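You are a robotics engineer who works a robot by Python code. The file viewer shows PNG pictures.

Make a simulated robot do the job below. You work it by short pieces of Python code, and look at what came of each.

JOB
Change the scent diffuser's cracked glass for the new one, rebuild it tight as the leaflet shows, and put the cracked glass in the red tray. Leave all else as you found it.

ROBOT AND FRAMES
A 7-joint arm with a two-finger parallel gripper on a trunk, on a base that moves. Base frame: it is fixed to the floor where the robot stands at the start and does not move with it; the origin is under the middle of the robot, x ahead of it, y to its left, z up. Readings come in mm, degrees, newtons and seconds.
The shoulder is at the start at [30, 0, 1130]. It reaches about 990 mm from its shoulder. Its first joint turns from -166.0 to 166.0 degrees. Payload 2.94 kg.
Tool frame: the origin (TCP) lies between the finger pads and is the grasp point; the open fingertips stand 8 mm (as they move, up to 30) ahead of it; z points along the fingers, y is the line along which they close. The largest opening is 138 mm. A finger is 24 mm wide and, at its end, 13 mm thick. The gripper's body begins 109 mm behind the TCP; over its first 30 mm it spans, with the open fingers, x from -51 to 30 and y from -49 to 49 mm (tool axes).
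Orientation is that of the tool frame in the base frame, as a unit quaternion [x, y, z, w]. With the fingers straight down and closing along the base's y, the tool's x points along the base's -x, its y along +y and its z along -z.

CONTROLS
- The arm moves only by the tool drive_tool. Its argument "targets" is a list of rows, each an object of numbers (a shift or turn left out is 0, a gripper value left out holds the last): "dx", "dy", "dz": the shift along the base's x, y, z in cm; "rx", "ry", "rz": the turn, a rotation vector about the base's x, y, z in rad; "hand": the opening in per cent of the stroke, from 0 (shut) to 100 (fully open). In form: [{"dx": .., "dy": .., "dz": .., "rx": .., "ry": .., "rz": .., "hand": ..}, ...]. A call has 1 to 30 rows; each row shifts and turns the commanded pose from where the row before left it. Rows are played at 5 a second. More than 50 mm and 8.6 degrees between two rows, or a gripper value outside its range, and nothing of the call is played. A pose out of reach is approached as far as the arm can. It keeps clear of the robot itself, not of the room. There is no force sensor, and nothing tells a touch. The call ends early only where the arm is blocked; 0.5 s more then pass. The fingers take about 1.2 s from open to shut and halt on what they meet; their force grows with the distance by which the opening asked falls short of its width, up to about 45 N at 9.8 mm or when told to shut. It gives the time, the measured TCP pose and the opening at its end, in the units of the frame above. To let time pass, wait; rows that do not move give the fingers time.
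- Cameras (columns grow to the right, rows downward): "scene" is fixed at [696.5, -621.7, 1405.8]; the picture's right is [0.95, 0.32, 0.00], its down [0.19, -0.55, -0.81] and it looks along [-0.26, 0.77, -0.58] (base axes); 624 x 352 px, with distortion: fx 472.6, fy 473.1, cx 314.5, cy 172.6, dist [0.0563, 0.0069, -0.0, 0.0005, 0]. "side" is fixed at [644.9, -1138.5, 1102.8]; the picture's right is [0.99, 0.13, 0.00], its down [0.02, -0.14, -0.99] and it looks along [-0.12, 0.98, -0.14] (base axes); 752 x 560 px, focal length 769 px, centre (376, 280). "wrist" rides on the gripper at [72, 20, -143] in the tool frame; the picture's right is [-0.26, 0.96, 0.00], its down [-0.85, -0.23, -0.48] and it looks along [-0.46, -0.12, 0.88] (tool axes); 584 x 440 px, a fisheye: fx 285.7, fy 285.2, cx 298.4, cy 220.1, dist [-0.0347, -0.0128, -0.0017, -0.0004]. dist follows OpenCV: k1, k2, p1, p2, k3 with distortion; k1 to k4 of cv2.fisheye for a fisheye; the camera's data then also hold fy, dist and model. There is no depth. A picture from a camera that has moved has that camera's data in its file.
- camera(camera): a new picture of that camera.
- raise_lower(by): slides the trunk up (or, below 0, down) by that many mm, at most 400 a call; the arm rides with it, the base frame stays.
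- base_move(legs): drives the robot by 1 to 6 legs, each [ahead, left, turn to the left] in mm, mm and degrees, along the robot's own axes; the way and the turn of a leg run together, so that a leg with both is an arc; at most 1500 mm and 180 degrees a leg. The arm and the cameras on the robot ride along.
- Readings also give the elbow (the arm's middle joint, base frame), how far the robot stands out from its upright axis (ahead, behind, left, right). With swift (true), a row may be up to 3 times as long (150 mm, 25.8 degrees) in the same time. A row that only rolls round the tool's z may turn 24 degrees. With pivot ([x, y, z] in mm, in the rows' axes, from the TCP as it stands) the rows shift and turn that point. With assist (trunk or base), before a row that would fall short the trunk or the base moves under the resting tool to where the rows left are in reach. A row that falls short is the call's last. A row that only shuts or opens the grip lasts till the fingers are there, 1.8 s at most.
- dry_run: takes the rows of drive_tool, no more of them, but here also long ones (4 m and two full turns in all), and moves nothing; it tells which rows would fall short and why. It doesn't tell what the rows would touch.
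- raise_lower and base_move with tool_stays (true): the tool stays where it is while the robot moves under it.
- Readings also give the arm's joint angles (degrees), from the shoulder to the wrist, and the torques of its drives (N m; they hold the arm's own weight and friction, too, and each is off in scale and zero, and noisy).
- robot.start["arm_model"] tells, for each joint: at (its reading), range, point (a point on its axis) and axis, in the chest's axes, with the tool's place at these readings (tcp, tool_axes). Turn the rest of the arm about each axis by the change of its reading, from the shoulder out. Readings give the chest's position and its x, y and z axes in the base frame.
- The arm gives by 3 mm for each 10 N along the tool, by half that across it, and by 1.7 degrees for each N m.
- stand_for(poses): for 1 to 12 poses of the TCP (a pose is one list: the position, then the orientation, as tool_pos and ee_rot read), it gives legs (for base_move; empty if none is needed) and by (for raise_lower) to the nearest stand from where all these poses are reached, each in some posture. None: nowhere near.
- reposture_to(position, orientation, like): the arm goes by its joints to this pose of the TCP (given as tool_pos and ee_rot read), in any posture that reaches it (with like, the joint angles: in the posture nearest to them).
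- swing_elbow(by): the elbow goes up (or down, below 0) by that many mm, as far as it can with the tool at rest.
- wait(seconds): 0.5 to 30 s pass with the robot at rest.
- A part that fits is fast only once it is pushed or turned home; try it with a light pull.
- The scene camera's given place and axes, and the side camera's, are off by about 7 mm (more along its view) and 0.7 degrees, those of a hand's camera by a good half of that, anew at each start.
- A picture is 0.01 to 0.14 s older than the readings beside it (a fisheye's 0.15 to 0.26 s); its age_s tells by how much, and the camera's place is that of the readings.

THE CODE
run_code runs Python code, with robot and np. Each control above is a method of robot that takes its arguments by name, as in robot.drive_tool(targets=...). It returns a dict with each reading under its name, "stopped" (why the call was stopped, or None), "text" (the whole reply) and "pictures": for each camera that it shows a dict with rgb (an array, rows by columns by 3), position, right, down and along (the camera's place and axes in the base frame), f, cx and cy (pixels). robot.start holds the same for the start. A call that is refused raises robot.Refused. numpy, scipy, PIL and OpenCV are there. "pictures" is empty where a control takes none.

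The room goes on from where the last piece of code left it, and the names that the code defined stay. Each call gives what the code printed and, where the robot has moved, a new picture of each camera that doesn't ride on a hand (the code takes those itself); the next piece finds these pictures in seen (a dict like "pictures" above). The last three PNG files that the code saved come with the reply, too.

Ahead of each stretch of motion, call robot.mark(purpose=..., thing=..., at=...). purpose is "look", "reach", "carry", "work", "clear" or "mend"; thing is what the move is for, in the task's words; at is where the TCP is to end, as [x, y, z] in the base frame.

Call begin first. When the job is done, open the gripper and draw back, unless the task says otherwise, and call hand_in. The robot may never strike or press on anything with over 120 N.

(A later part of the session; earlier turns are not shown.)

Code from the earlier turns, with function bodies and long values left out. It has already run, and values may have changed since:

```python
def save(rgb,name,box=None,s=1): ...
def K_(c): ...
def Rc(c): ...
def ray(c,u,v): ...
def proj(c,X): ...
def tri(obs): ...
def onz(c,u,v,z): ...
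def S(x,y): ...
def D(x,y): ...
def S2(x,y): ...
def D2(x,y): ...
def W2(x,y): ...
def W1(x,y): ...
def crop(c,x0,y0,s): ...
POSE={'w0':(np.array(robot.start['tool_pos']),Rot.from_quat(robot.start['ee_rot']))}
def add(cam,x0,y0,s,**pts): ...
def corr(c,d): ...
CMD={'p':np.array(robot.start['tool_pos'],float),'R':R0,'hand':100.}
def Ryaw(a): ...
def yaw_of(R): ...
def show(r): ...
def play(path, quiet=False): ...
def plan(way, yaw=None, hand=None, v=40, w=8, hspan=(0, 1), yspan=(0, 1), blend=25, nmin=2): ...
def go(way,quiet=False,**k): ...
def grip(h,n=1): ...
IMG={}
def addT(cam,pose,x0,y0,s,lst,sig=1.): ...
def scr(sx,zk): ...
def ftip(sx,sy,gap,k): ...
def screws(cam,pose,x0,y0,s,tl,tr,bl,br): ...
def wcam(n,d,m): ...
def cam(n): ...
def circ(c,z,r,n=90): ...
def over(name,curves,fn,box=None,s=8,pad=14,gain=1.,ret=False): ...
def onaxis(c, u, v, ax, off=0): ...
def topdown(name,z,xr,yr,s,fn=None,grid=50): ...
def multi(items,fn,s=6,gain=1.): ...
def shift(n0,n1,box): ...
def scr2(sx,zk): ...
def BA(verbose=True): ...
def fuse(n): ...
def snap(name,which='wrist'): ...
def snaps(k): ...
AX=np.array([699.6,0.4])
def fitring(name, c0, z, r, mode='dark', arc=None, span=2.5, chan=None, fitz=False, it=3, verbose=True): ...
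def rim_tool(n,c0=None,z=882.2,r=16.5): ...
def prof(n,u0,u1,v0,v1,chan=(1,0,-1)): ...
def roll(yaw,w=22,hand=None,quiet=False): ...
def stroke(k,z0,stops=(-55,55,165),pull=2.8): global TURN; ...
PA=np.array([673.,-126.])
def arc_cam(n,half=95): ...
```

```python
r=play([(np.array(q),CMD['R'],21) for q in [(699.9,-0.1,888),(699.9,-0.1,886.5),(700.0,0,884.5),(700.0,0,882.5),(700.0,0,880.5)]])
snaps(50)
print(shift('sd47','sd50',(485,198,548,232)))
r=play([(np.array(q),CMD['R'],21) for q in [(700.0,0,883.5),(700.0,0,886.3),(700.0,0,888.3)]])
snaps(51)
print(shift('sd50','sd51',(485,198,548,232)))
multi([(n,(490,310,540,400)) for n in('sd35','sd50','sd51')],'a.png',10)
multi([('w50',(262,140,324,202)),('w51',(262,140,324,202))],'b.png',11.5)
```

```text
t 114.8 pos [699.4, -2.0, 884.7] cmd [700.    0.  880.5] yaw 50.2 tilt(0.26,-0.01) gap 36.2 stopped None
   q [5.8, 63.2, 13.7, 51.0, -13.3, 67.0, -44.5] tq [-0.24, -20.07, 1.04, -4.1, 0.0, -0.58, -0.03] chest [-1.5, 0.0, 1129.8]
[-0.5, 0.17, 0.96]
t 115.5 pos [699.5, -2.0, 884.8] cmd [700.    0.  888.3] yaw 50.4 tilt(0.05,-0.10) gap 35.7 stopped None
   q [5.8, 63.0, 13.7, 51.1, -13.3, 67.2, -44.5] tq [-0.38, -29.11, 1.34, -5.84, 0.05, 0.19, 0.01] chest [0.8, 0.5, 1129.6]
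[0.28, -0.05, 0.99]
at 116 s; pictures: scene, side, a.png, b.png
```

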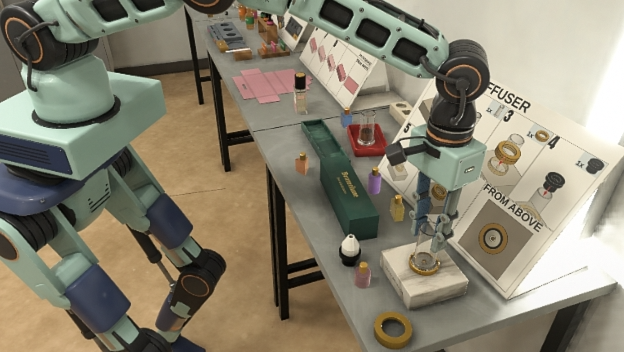

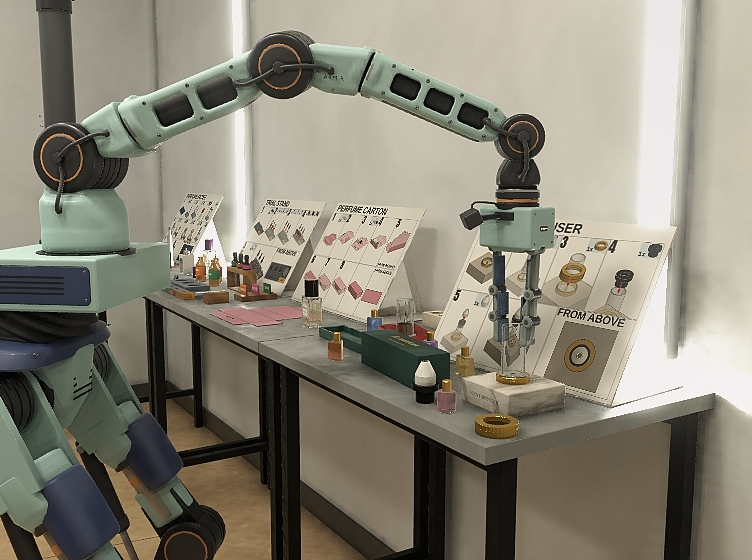

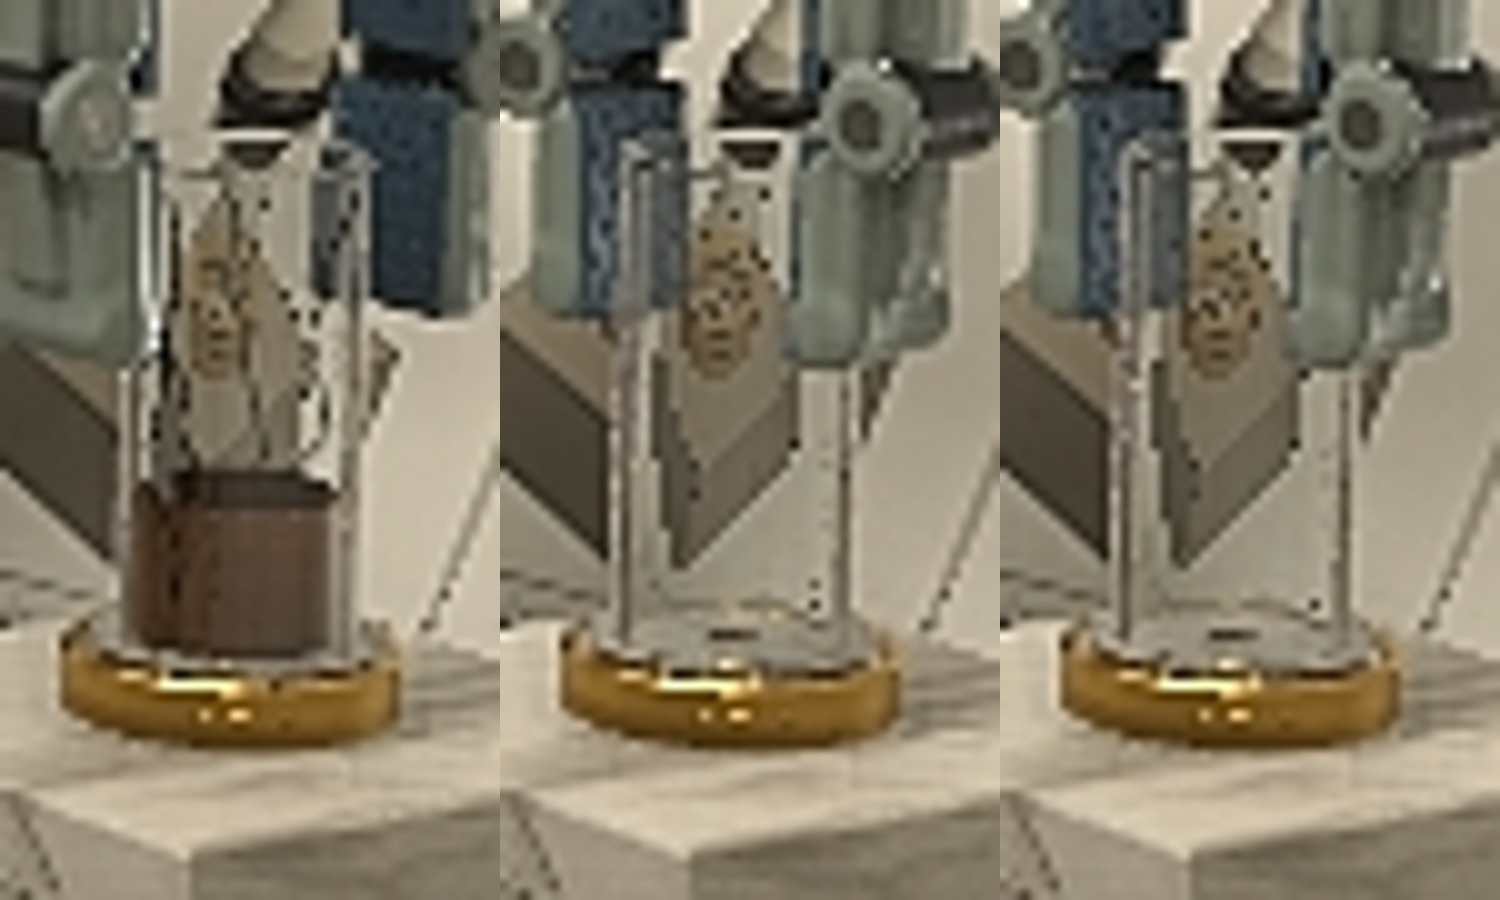

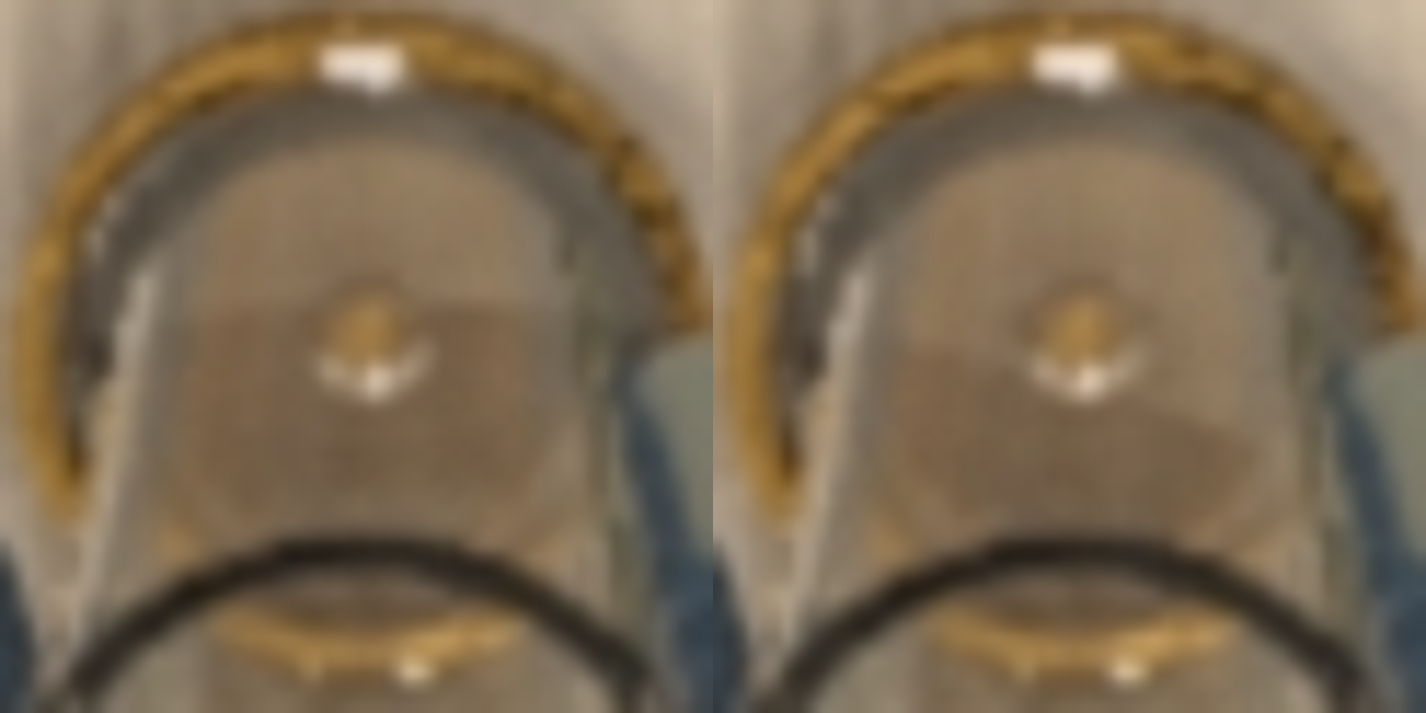

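```python
r=play([(np.array(q),CMD['R'],21) for q in [(700.0,0,889.6)]])
snaps(52)
print(shift('sd50','sd52',(485,198,548,232)))
multi([(n,(490,310,540,400)) for n in('sd50','sd52')],'a.png',10)
```

```text
t 116.1 pos [699.1, -0.0, 888.7] cmd [700.    0.  889.6] yaw 50.4 tilt(-0.05,-0.15) gap 35.7 stopped None
   q [5.8, 62.8, 13.7, 51.0, -13.3, 67.6, -44.5] tq [-0.15, -28.49, 1.64, -6.04, 0.12, 0.19, -0.03] chest [0.7, 0.5, 1129.8]
[0.47, -1.9, 0.97]
at 116 s; pictures: scene, side, a.png
```

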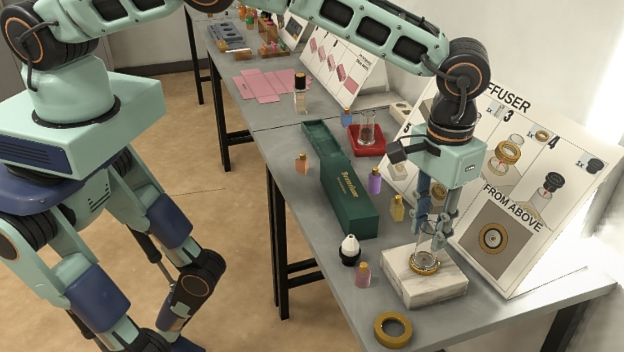

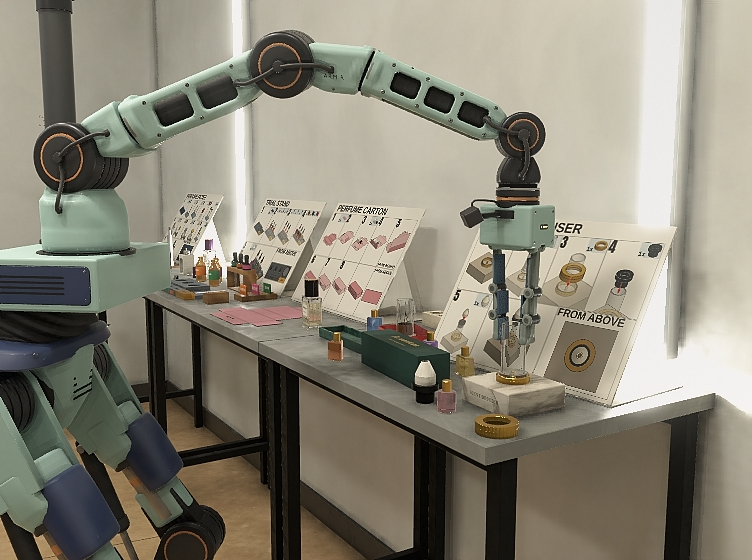

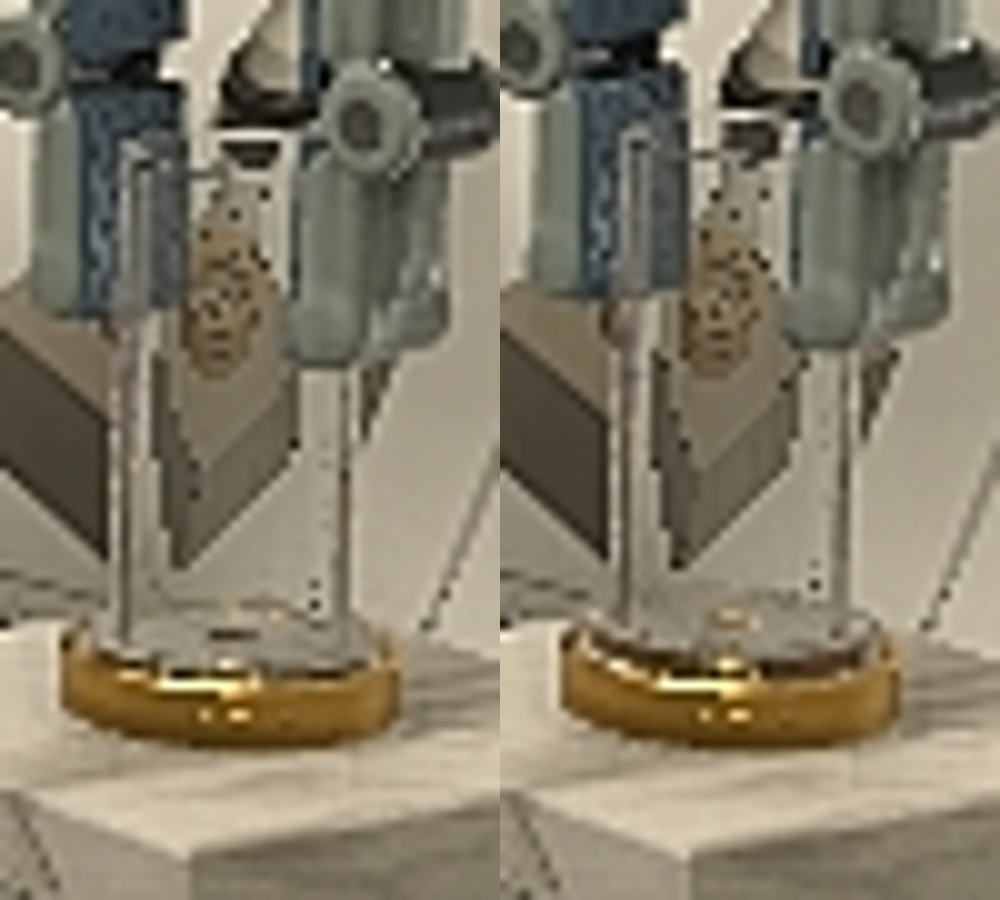

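```python
r=play([(np.array(q),CMD['R'],21) for q in [(700.3,0.1,887.5),(700.3,0.1,885.5),(700.3,0.1,885.0)]])
robot.mark(purpose='clear',thing='the new glass',at=[700,0,930])
r=grip(42)
snaps(53)
rim_tool('w53')
multi([(n,(490,310,540,400)) for n in('sd35','sd53')],'a.png',10)
multi([('w35',(240,120,350,250)),('w53',(240,120,350,250))],'b.png',6.5)
CZ=759.3+16
for n in('w33','w34'):
    x=fitring(n,PA,CZ,29.4,'down',chan=(1,0,-1)); x=fitring(n,PA,CZ,19,'up',chan=(1,0,-1),arc=arc_cam(n,80)); print(POSE[n][0])
x=fitring('sc53',PA,CZ,19,'up',chan=(1,0,-1),arc=[(180,360)],span=3)
```

```text
t 116.8 pos [698.6, -1.2, 885.6] cmd [700.3   0.1 885. ] yaw 50.4 tilt(0.05,-0.10) gap 35.7 stopped None
   q [5.8, 63.1, 13.6, 51.0, -13.3, 67.2, -44.5] tq [0.01, -24.63, 1.48, -5.15, 0.08, -0.43, -0.04] chest [-1.3, 0.5, 1129.3]
t 117.6 pos [701.7, 0.7, 882.8] cmd [700.3   0.1 885. ] yaw 50.4 tilt(0.05,-0.10) gap 57.7 stopped None
   q [5.7, 63.3, 13.6, 50.8, -13.3, 67.1, -44.5] tq [-0.16, -28.42, 1.52, -5.56, 0.08, 0.05, -0.01] chest [-0.9, 0.5, 1129.2]
w53 rim world [699.1  -0.1 882.4] tool [0.88, 0.76, 0.56]
w33 ring [673.47, -126.55, 29.59] n 90 mad 0.10
w33 ring [673.68, -126.36, 18.79] n 54 mad 0.01
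[ 673.8 -126.2  788.5]
w34 ring [673.79, -126.19, 29.23] n 90 mad 0.10
w34 ring [673.99, -126.17, 18.7] n 54 mad 0.01
[ 673.9 -126.3  788.7]
sc53 ring [672.82, -128.42, 18.67] n 60 mad 0.08
at 118 s; pictures: scene, side, a.png, b.png
```

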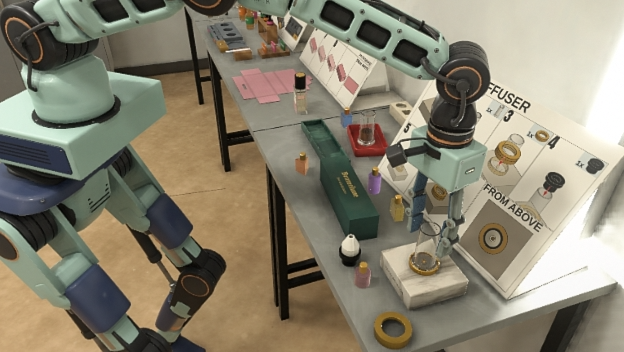

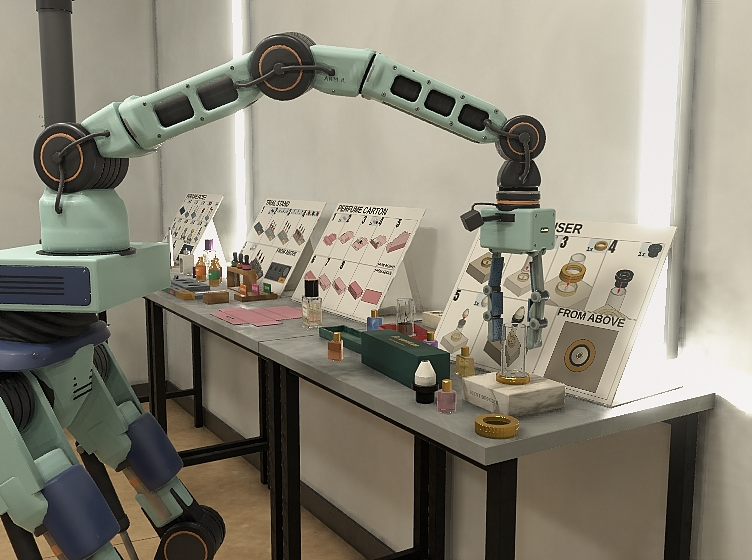

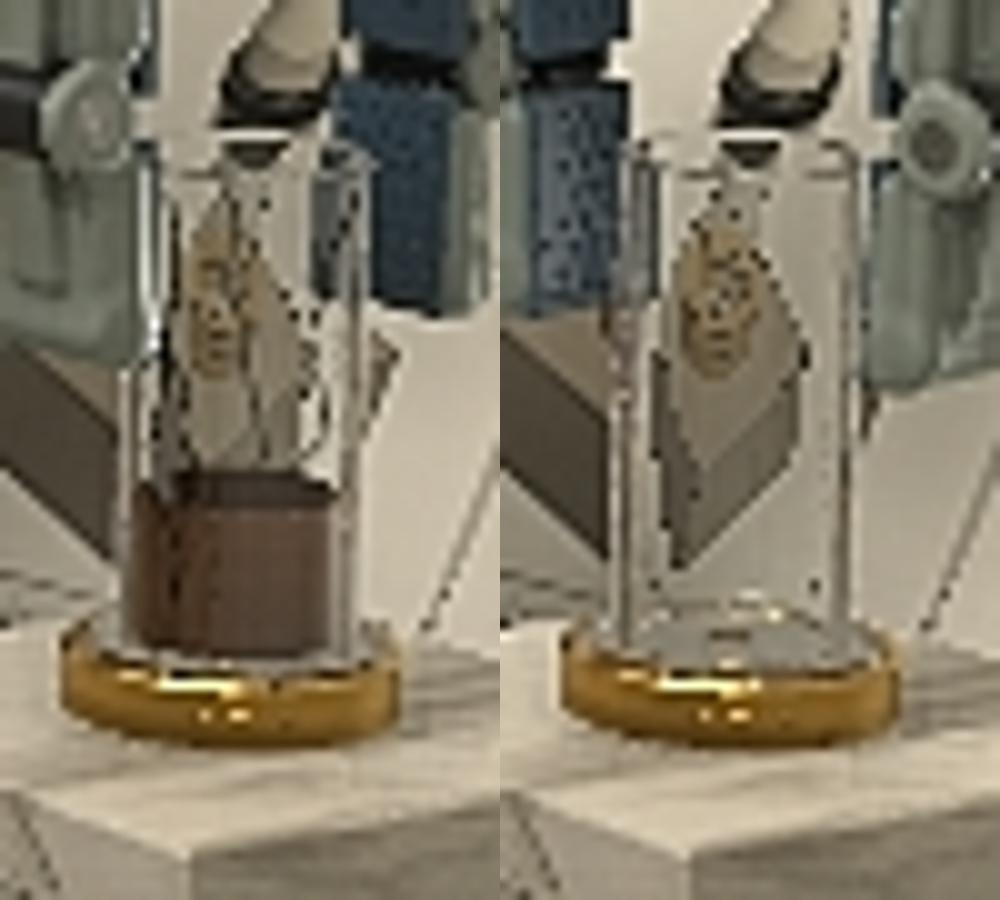

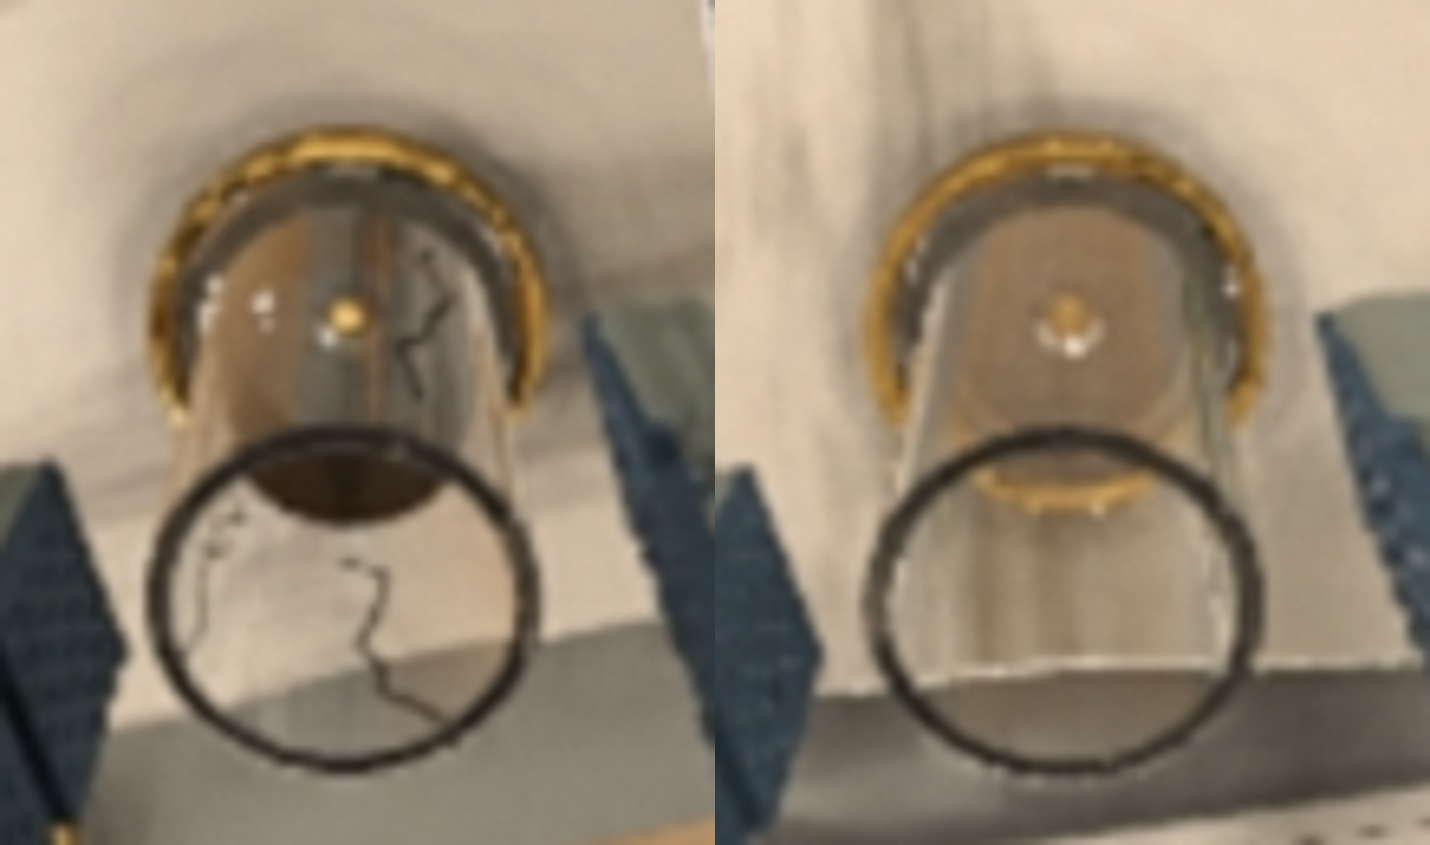

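```python
PA=np.array([673.8,-126.3])
robot.mark(purpose='reach',thing='the gold collar',at=[673.8,-126.3,790])
r=go([(700.3,0.1,938),(686,-65,930),(PA[0],PA[1],885),(PA[0],PA[1],812)],yaw=72,hand=55,yspan=(.2,.8),hspan=(.2,.7),v=32,blend=25)
snaps(54)
p,R=POSE['w54'];print(p)
x=fitring('w54',PA,CZ,29.4,'down',chan=(1,0,-1),span=4); x=fitring('w54',x[:2],CZ,29.4,'down',chan=(1,0,-1),fitz=True,arc=[(arc_cam('w54')[0][1]-20,arc_cam('w54')[0][0]+380)]);x2=fitring('w54',x[:2],CZ,18.7,'up',chan=(1,0,-1),arc=arc_cam('w54',80))
over('w54',[circ(PA,CZ,29.4),circ(PA,CZ,18.7),circ(PA,CZ-16,29.4)],'a.png',s=8)
save(IMG['w54']['rgb'],'b.png',None,1.6)
```

```text
t 120.4 pos [674.1, -126.4, 809.1] cmd [ 673.8 -126.3  812. ] yaw 72.0 tilt(0.09,0.07) gap 75.8 stopped None
   q [19.4, 67.3, 17.8, 56.8, -19.3, 58.3, -74.1] tq [-0.1, -27.76, 2.12, -5.14, 0.09, -0.07, 0.02] chest [-0.9, 0.5, 1129.1]
[ 673.5 -127.6  809.5]
w54 ring [673.49, -127.97, 29.32] n 90 mad 0.09
w54 ring [673.64, -127.74, 774.7] n 70 mad 0.02
w54 ring [673.44, -128.3, 18.43] n 54 mad 0.10
w54 box (236, 132, 350, 244) s 8
at 120 s; pictures: scene, side, a.png, b.png
```

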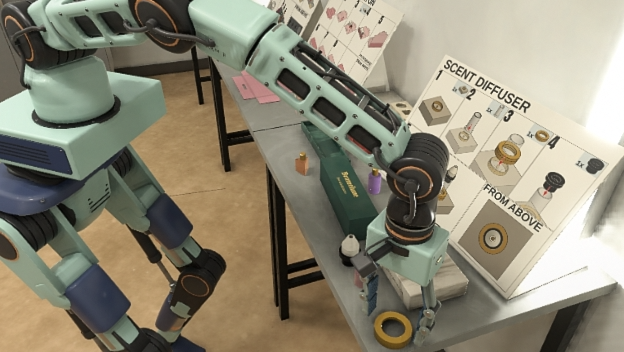

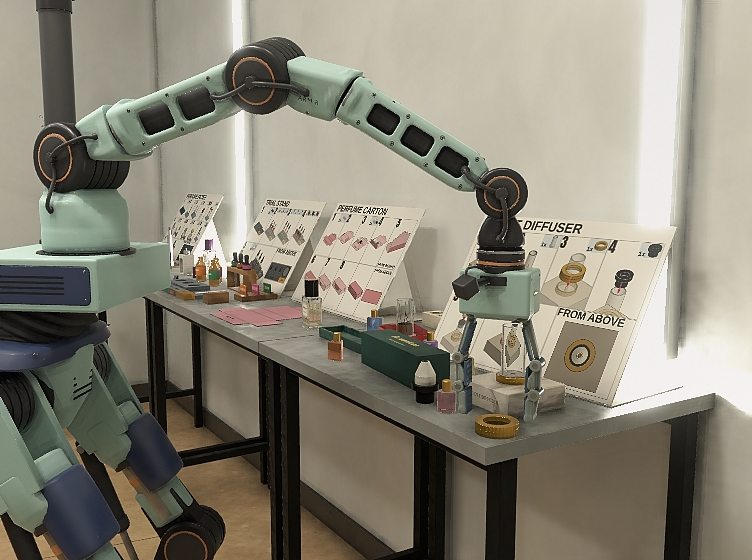

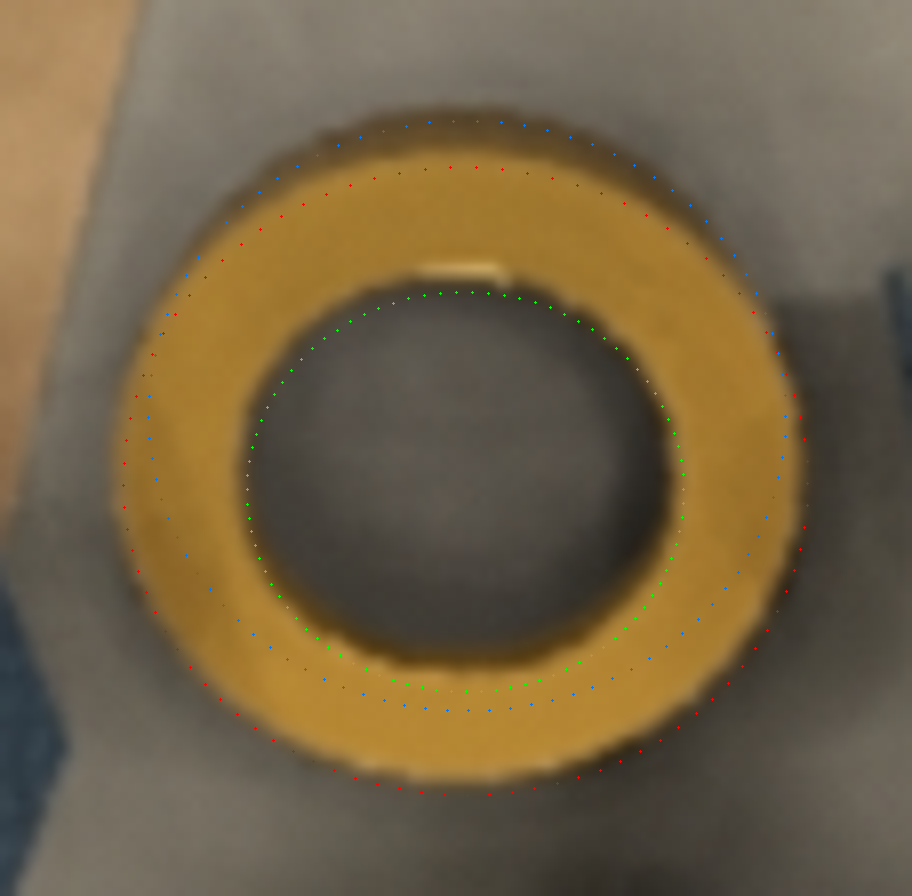

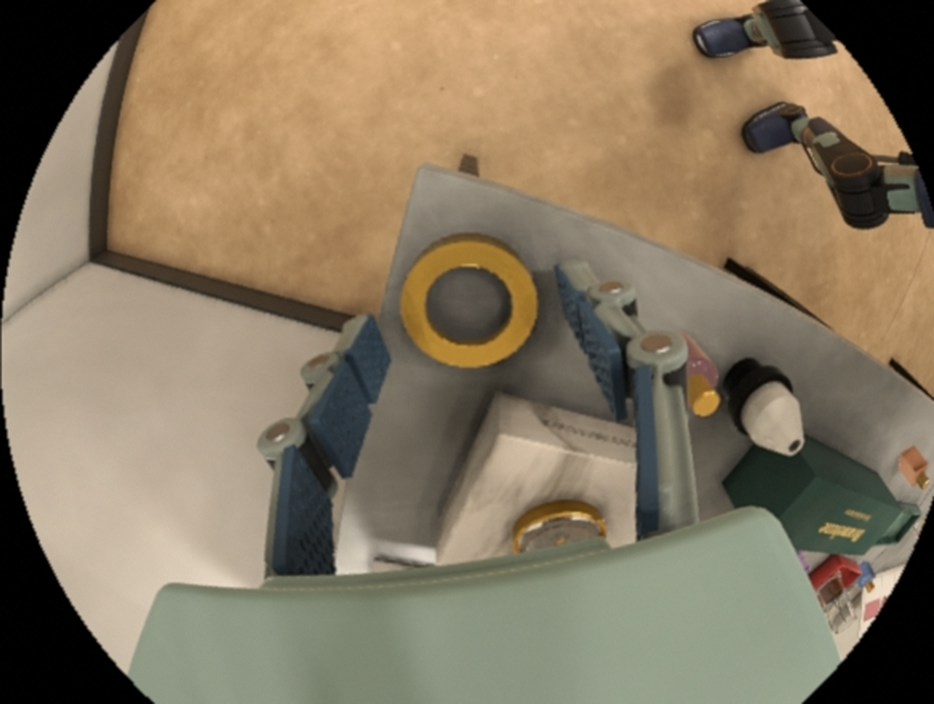

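```python
r=go([(PA[0],PA[1]-0.2,792.3)],v=8)
r=grip(35)
snaps(55)
def collar_tool(n):
    p,R=POSE[n]; a=arc_cam(n)[0]
    x=fitring(n,p[:2],p[2]-14.5,29.4,'down',chan=(1,0,-1),fitz=True,arc=[(a[1]-20,a[0]+380)],verbose=False)
    x2=fitring(n,x[:2],x[2],18.7,'up',chan=(1,0,-1),arc=arc_cam(n,80),verbose=False)
    t=R.inv().apply(x-p); print(n,'collar top in tool',np.round(t,2).tolist(),'hole',np.round(R.inv().apply(np.r_[x2[:2],x[2]]-p),2).tolist(),round(x2[2],2)); return t
for n in('w32','w33','w55'): collar_tool(n)
robot.mark(purpose='carry',thing='the gold collar, over the new glass onto the socket',at=[699.6,0.3,834])
r=go([(PA[0],PA[1],900),(686,-65,936),(700.1,0.3,942),(700.1,0.3,922)],yaw=163,yspan=(.15,.92),v=30,blend=25)
snaps(56)
collar_tool('w56')
multi([(n,(480,280,550,400)) for n in('sd31','sd56')],'a.png',8)
multi([('w31',(230,120,360,260)),('w56',(230,120,360,260))],'b.png',5.5)
```

```text
t 121.7 pos [672.4, -127.1, 789.7] cmd [ 673.8 -126.5  792.3] yaw 72.0 tilt(0.16,-0.03) gap 75.8 stopped None
   q [19.3, 69.2, 17.5, 56.4, -19.5, 56.8, -74.0] tq [-0.04, -28.25, 2.07, -5.38, 0.07, 0.16, -0.04] chest [-0.9, 0.5, 1129.1]
t 122.4 pos [672.4, -127.3, 789.9] cmd [ 673.8 -126.5  792.3] yaw 72.0 tilt(0.16,-0.03) gap 57.7 stopped None
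   q [19.3, 69.2, 17.5, 56.2, -19.5, 56.9, -74.1] tq [-0.25, -27.64, 2.15, -4.99, 0.08, -0.22, 0.01] chest [-0.9, 0.5, 1129.1]
w32 collar top in tool [1.81, -0.2, 9.57] hole [1.63, 0.54, 9.57] 18.25
w33 collar top in tool [1.71, -0.13, 9.6] hole [1.52, 0.47, 9.6] 18.37
w55 collar top in tool [-0.65, 0.01, 15.56] hole [-0.28, -0.05, 15.56] 18.56
t 126.9 pos [700.2, -0.8, 920.3] cmd [700.1   0.3 922. ] yaw 163.2 tilt(0.03,0.23) gap 57.7 stopped None
   q [13.9, 63.9, 34.9, 49.8, -32.1, 73.8, -150.2] tq [-0.27, -27.63, 3.49, -5.59, 0.07, 0.02, 0.0] chest [-0.8, 0.5, 1129.1]
w56 collar top in tool [-0.7, -0.09, 15.78] hole [0.19, -0.08, 15.78] 18.47
at 127 s; pictures: scene, side, a.png, b.png
```

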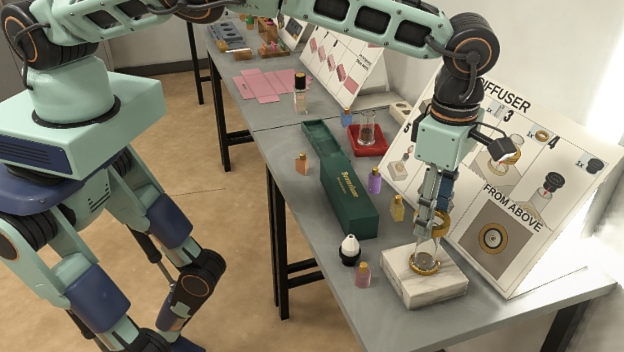

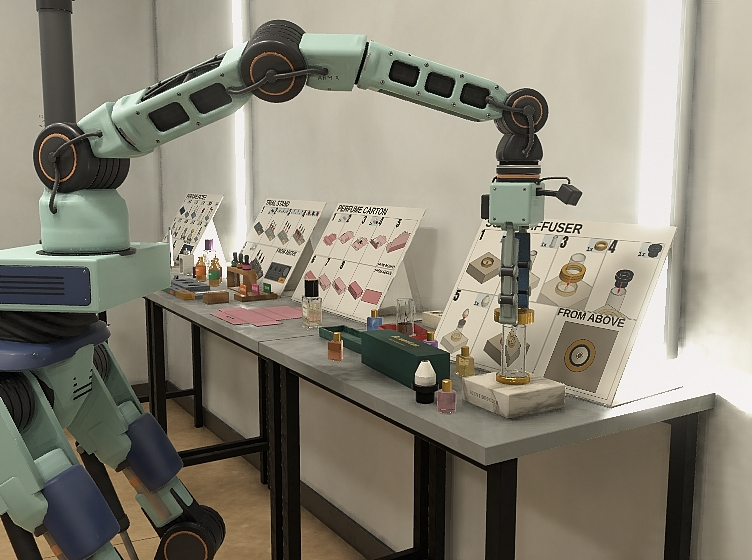

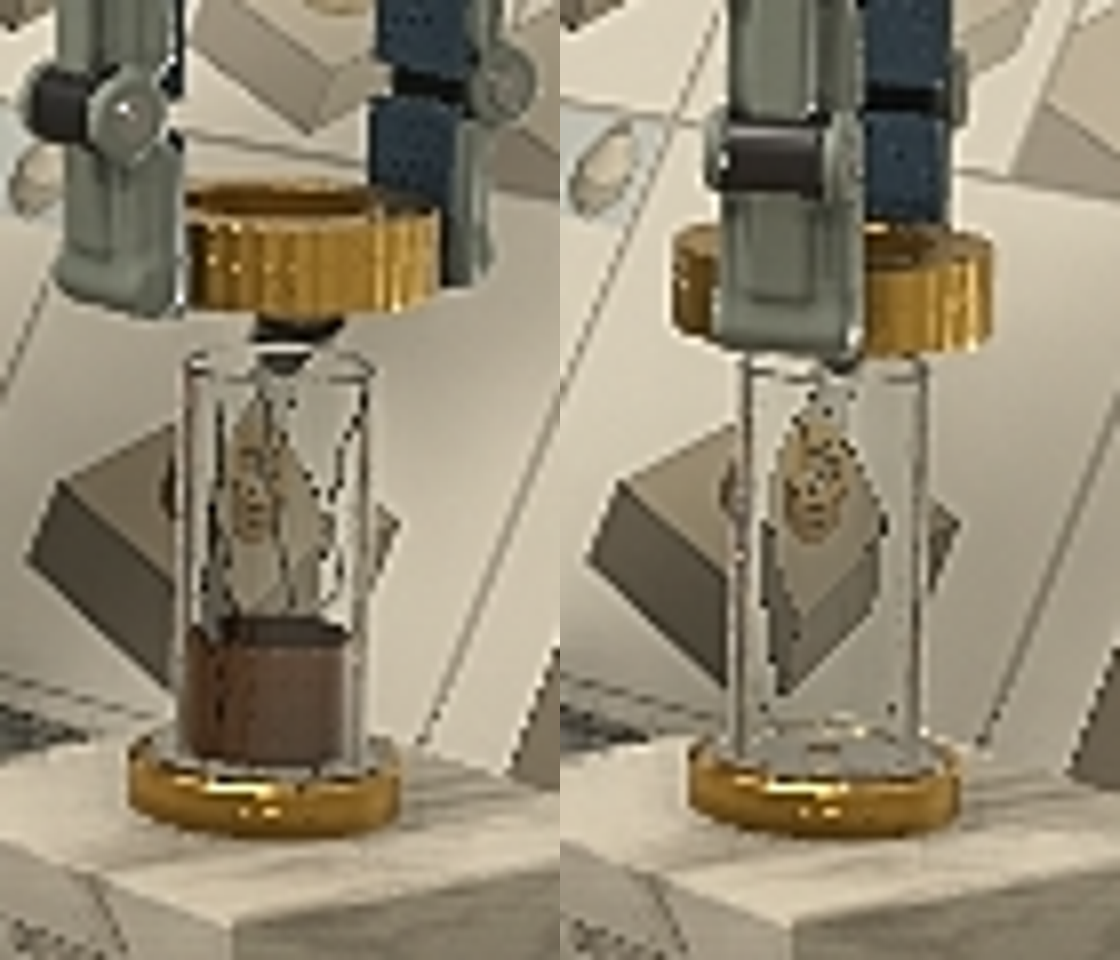

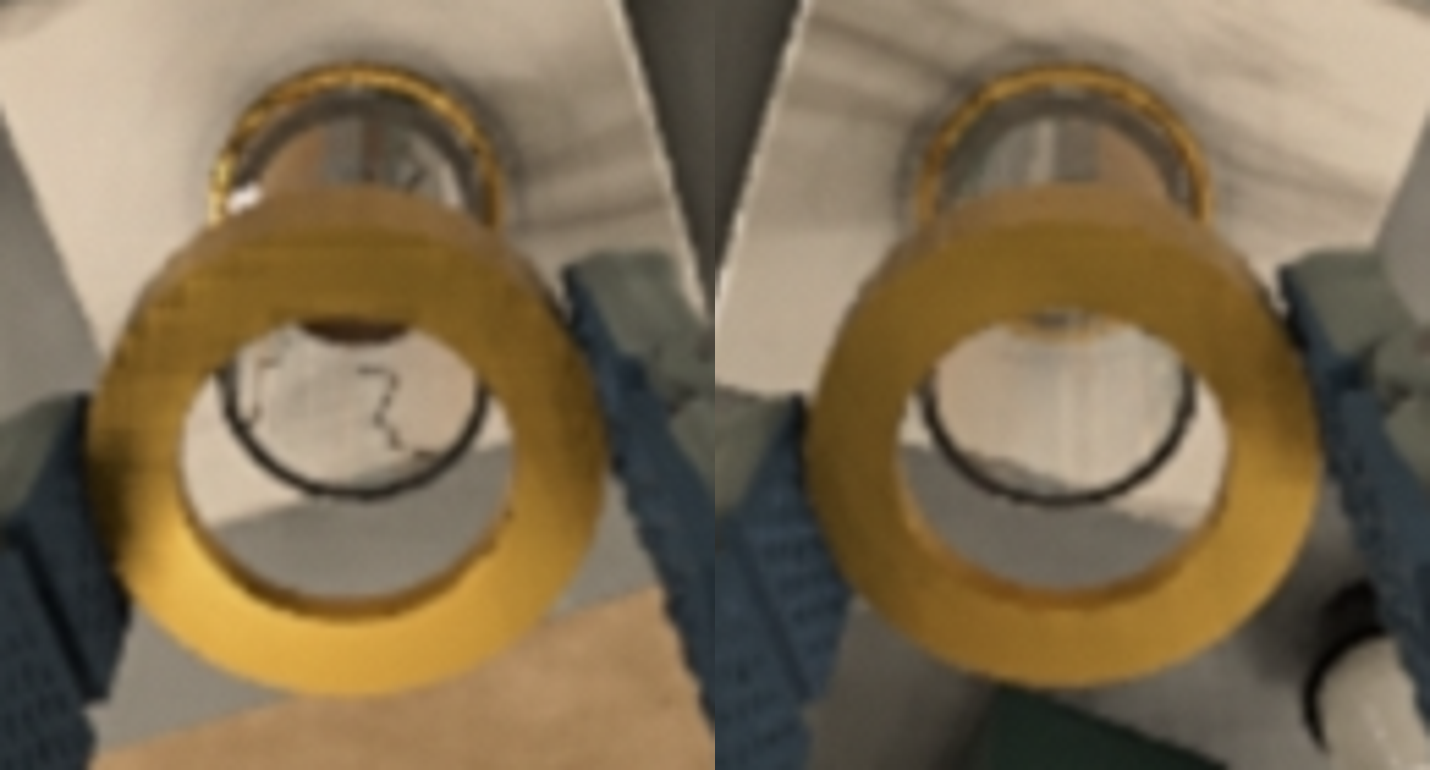

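```python
def rel(n,zc=14.7):
    p,R=POSE[n]; a=yaw_of(R)+15
    xc=fitring(n,p[:2],p[2]-zc,29.4,'down',chan=(1,0,-1),arc=[(a-110,a+110)],verbose=False)
    xh=fitring(n,p[:2],p[2]-zc-5,18.7,'up',chan=(1,0,-1),arc=[(a-70,a+70)],verbose=False)
    xg=fitring(n,AX,882.4,16.6,'dark',arc=[(a-85,a+85)],verbose=False)
    xs=fitring(n,AX,803,24.2,'bright',arc=arc_cam(n,90),chan=(1,0,-1),verbose=False)
    with np.printoptions(precision=2): print(n,'tcp',p,'collar',xc,'hole',xh,'rim',xg,'socket',xs)
rel('w31',13.2);rel('w56')
```

```text
w31 tcp [698.76  -0.49 925.9 ] collar [698.63  -0.69  29.46] hole [698.73  -0.42  19.23] rim [699.74  -0.93  16.85] socket [699.49  -1.13  24.61]
w56 tcp [700.54  -0.6  920.42] collar [700.36  -0.55  29.21] hole [700.99  -1.04  19.31] rim [701.6   -0.01  16.72] socket [701.53   0.17  24.04]
at 127 s; pictures: none, as the robot has not moved
```

```python
r=go([(700.8,1.1,914),(700.8,1.1,892)],v=6,blend=4)
snaps(57)
if r['joint torques'][1]<-26.3:
    r=go([(700.7,1.0,845)],v=14)
    snaps(58)
    rim_tool('w58')
multi([(n,(480,290,550,400)) for n in('sd57','sd58')],'a.png',8)
multi([('w57',(230,120,360,320)),('w58',(230,120,360,320))],'b.png',5)
```

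```text
t 128.5 pos [701.1, -0.3, 890.7] cmd [700.8   1.1 892. ] yaw 163.2 tilt(0.03,0.23) gap 57.7 stopped None
   q [13.7, 66.2, 34.1, 50.1, -32.6, 71.2, -149.9] tq [0.02, -29.25, 3.51, -5.13, 0.03, -0.07, 0.01] chest [0.1, -0.7, 1129.6]
t 130.0 pos [701.9, -1.5, 844.3] cmd [700.7   1.  845. ] yaw 163.2 tilt(0.03,0.23) gap 57.7 stopped None
   q [13.3, 70.0, 32.9, 50.3, -33.4, 67.2, -149.6] tq [-0.04, -29.47, 3.68, -4.98, 0.04, -0.12, 0.0] chest [-0.0, -0.7, 1129.6]
w58 rim world [701.3  -1.3 884.1] tool [-0.52, 0.08, -40.37]
at 130 s; pictures: scene, side, a.png, b.png
```

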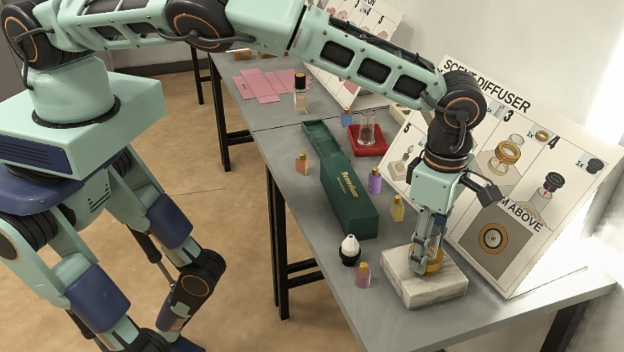

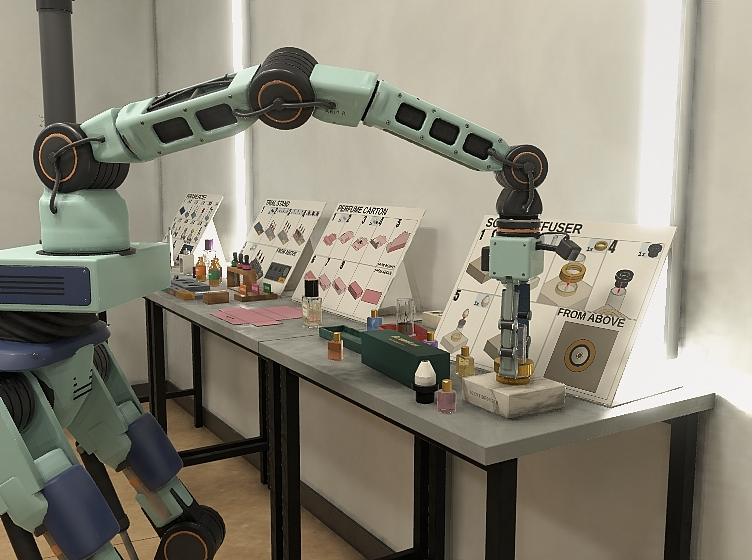

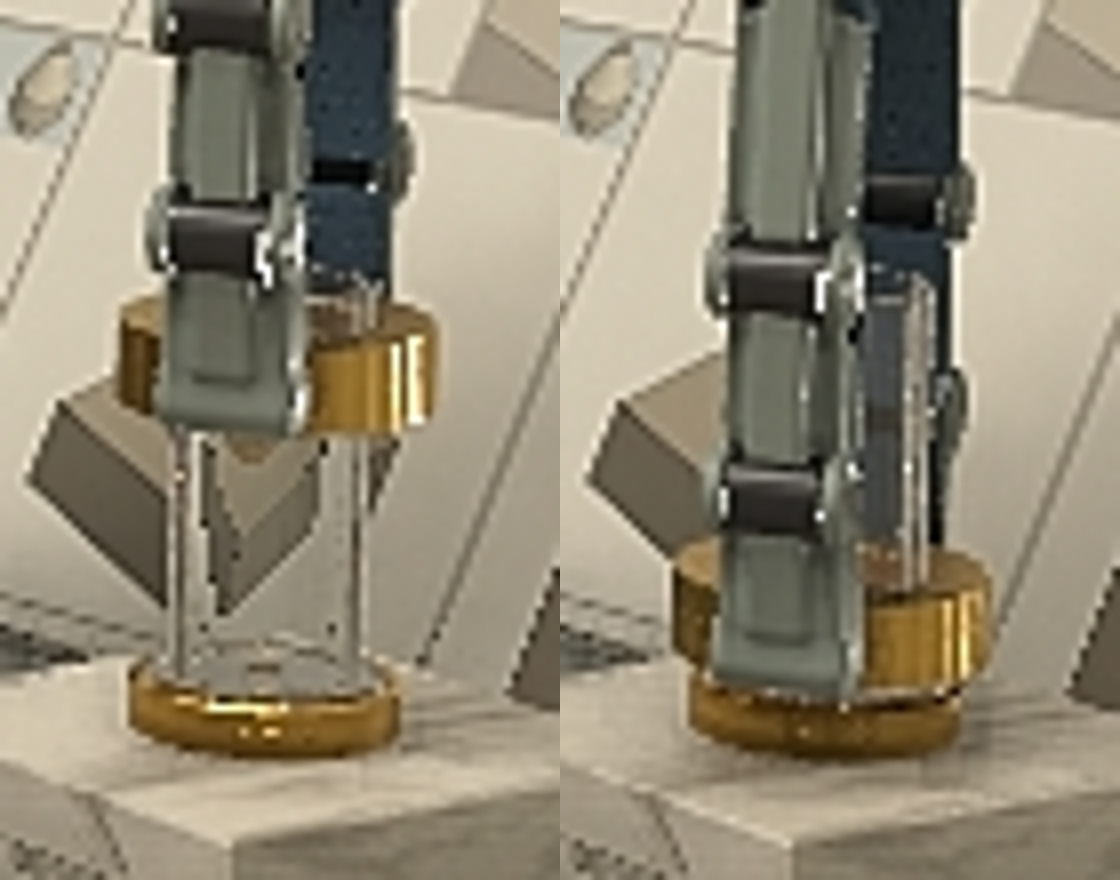

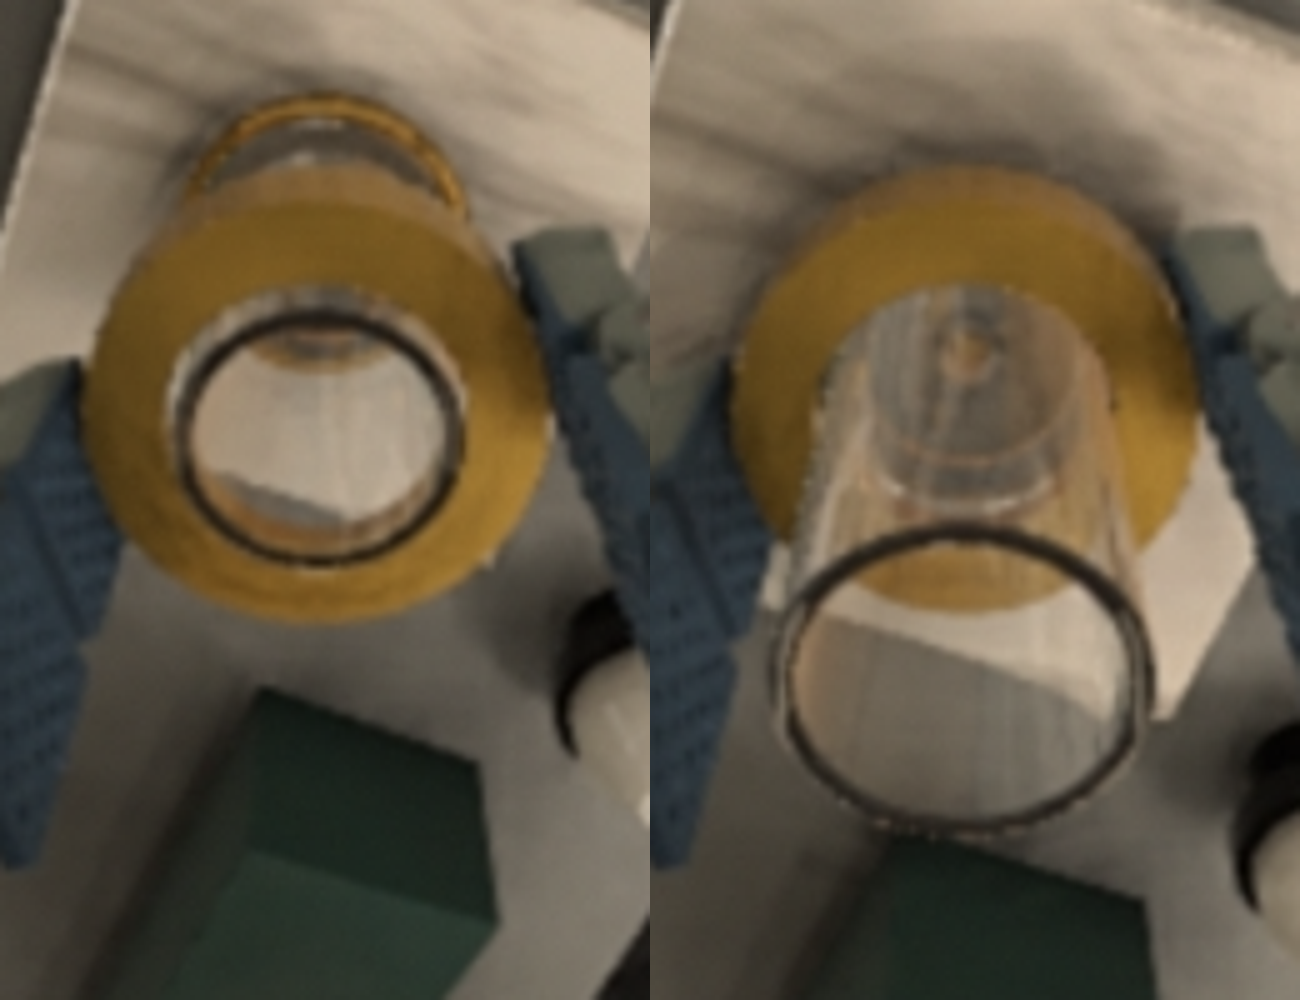

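```python
r=play([(np.array(q),CMD['R'],35) for q in [(700.2,1.0,842.5),(700.0,1.0,839),(700.0,1.0,836.5),(700.0,1.0,834.5),(700.0,1.0,833.0),(700.0,1.0,833.0)]])
snaps(59)
rim_tool('w59')
multi([(n,(488,350,540,395)) for n in('sd28','sd59')],'a.png',14)
```

```text
t 131.3 pos [700.4, -0.5, 835.5] cmd [700.   1. 833.] yaw 163.2 tilt(0.02,0.11) gap 57.7 stopped None
   q [13.2, 70.7, 32.7, 50.2, -33.6, 66.5, -149.5] tq [-0.7, -24.83, 3.04, -3.66, 0.25, -0.42, 0.01] chest [0.8, -0.4, 1129.3]
w59 rim world [701.   -0.8 883.2] tool [0.11, 0.01, -48.15]
at 131 s; pictures: scene, side, a.png
```

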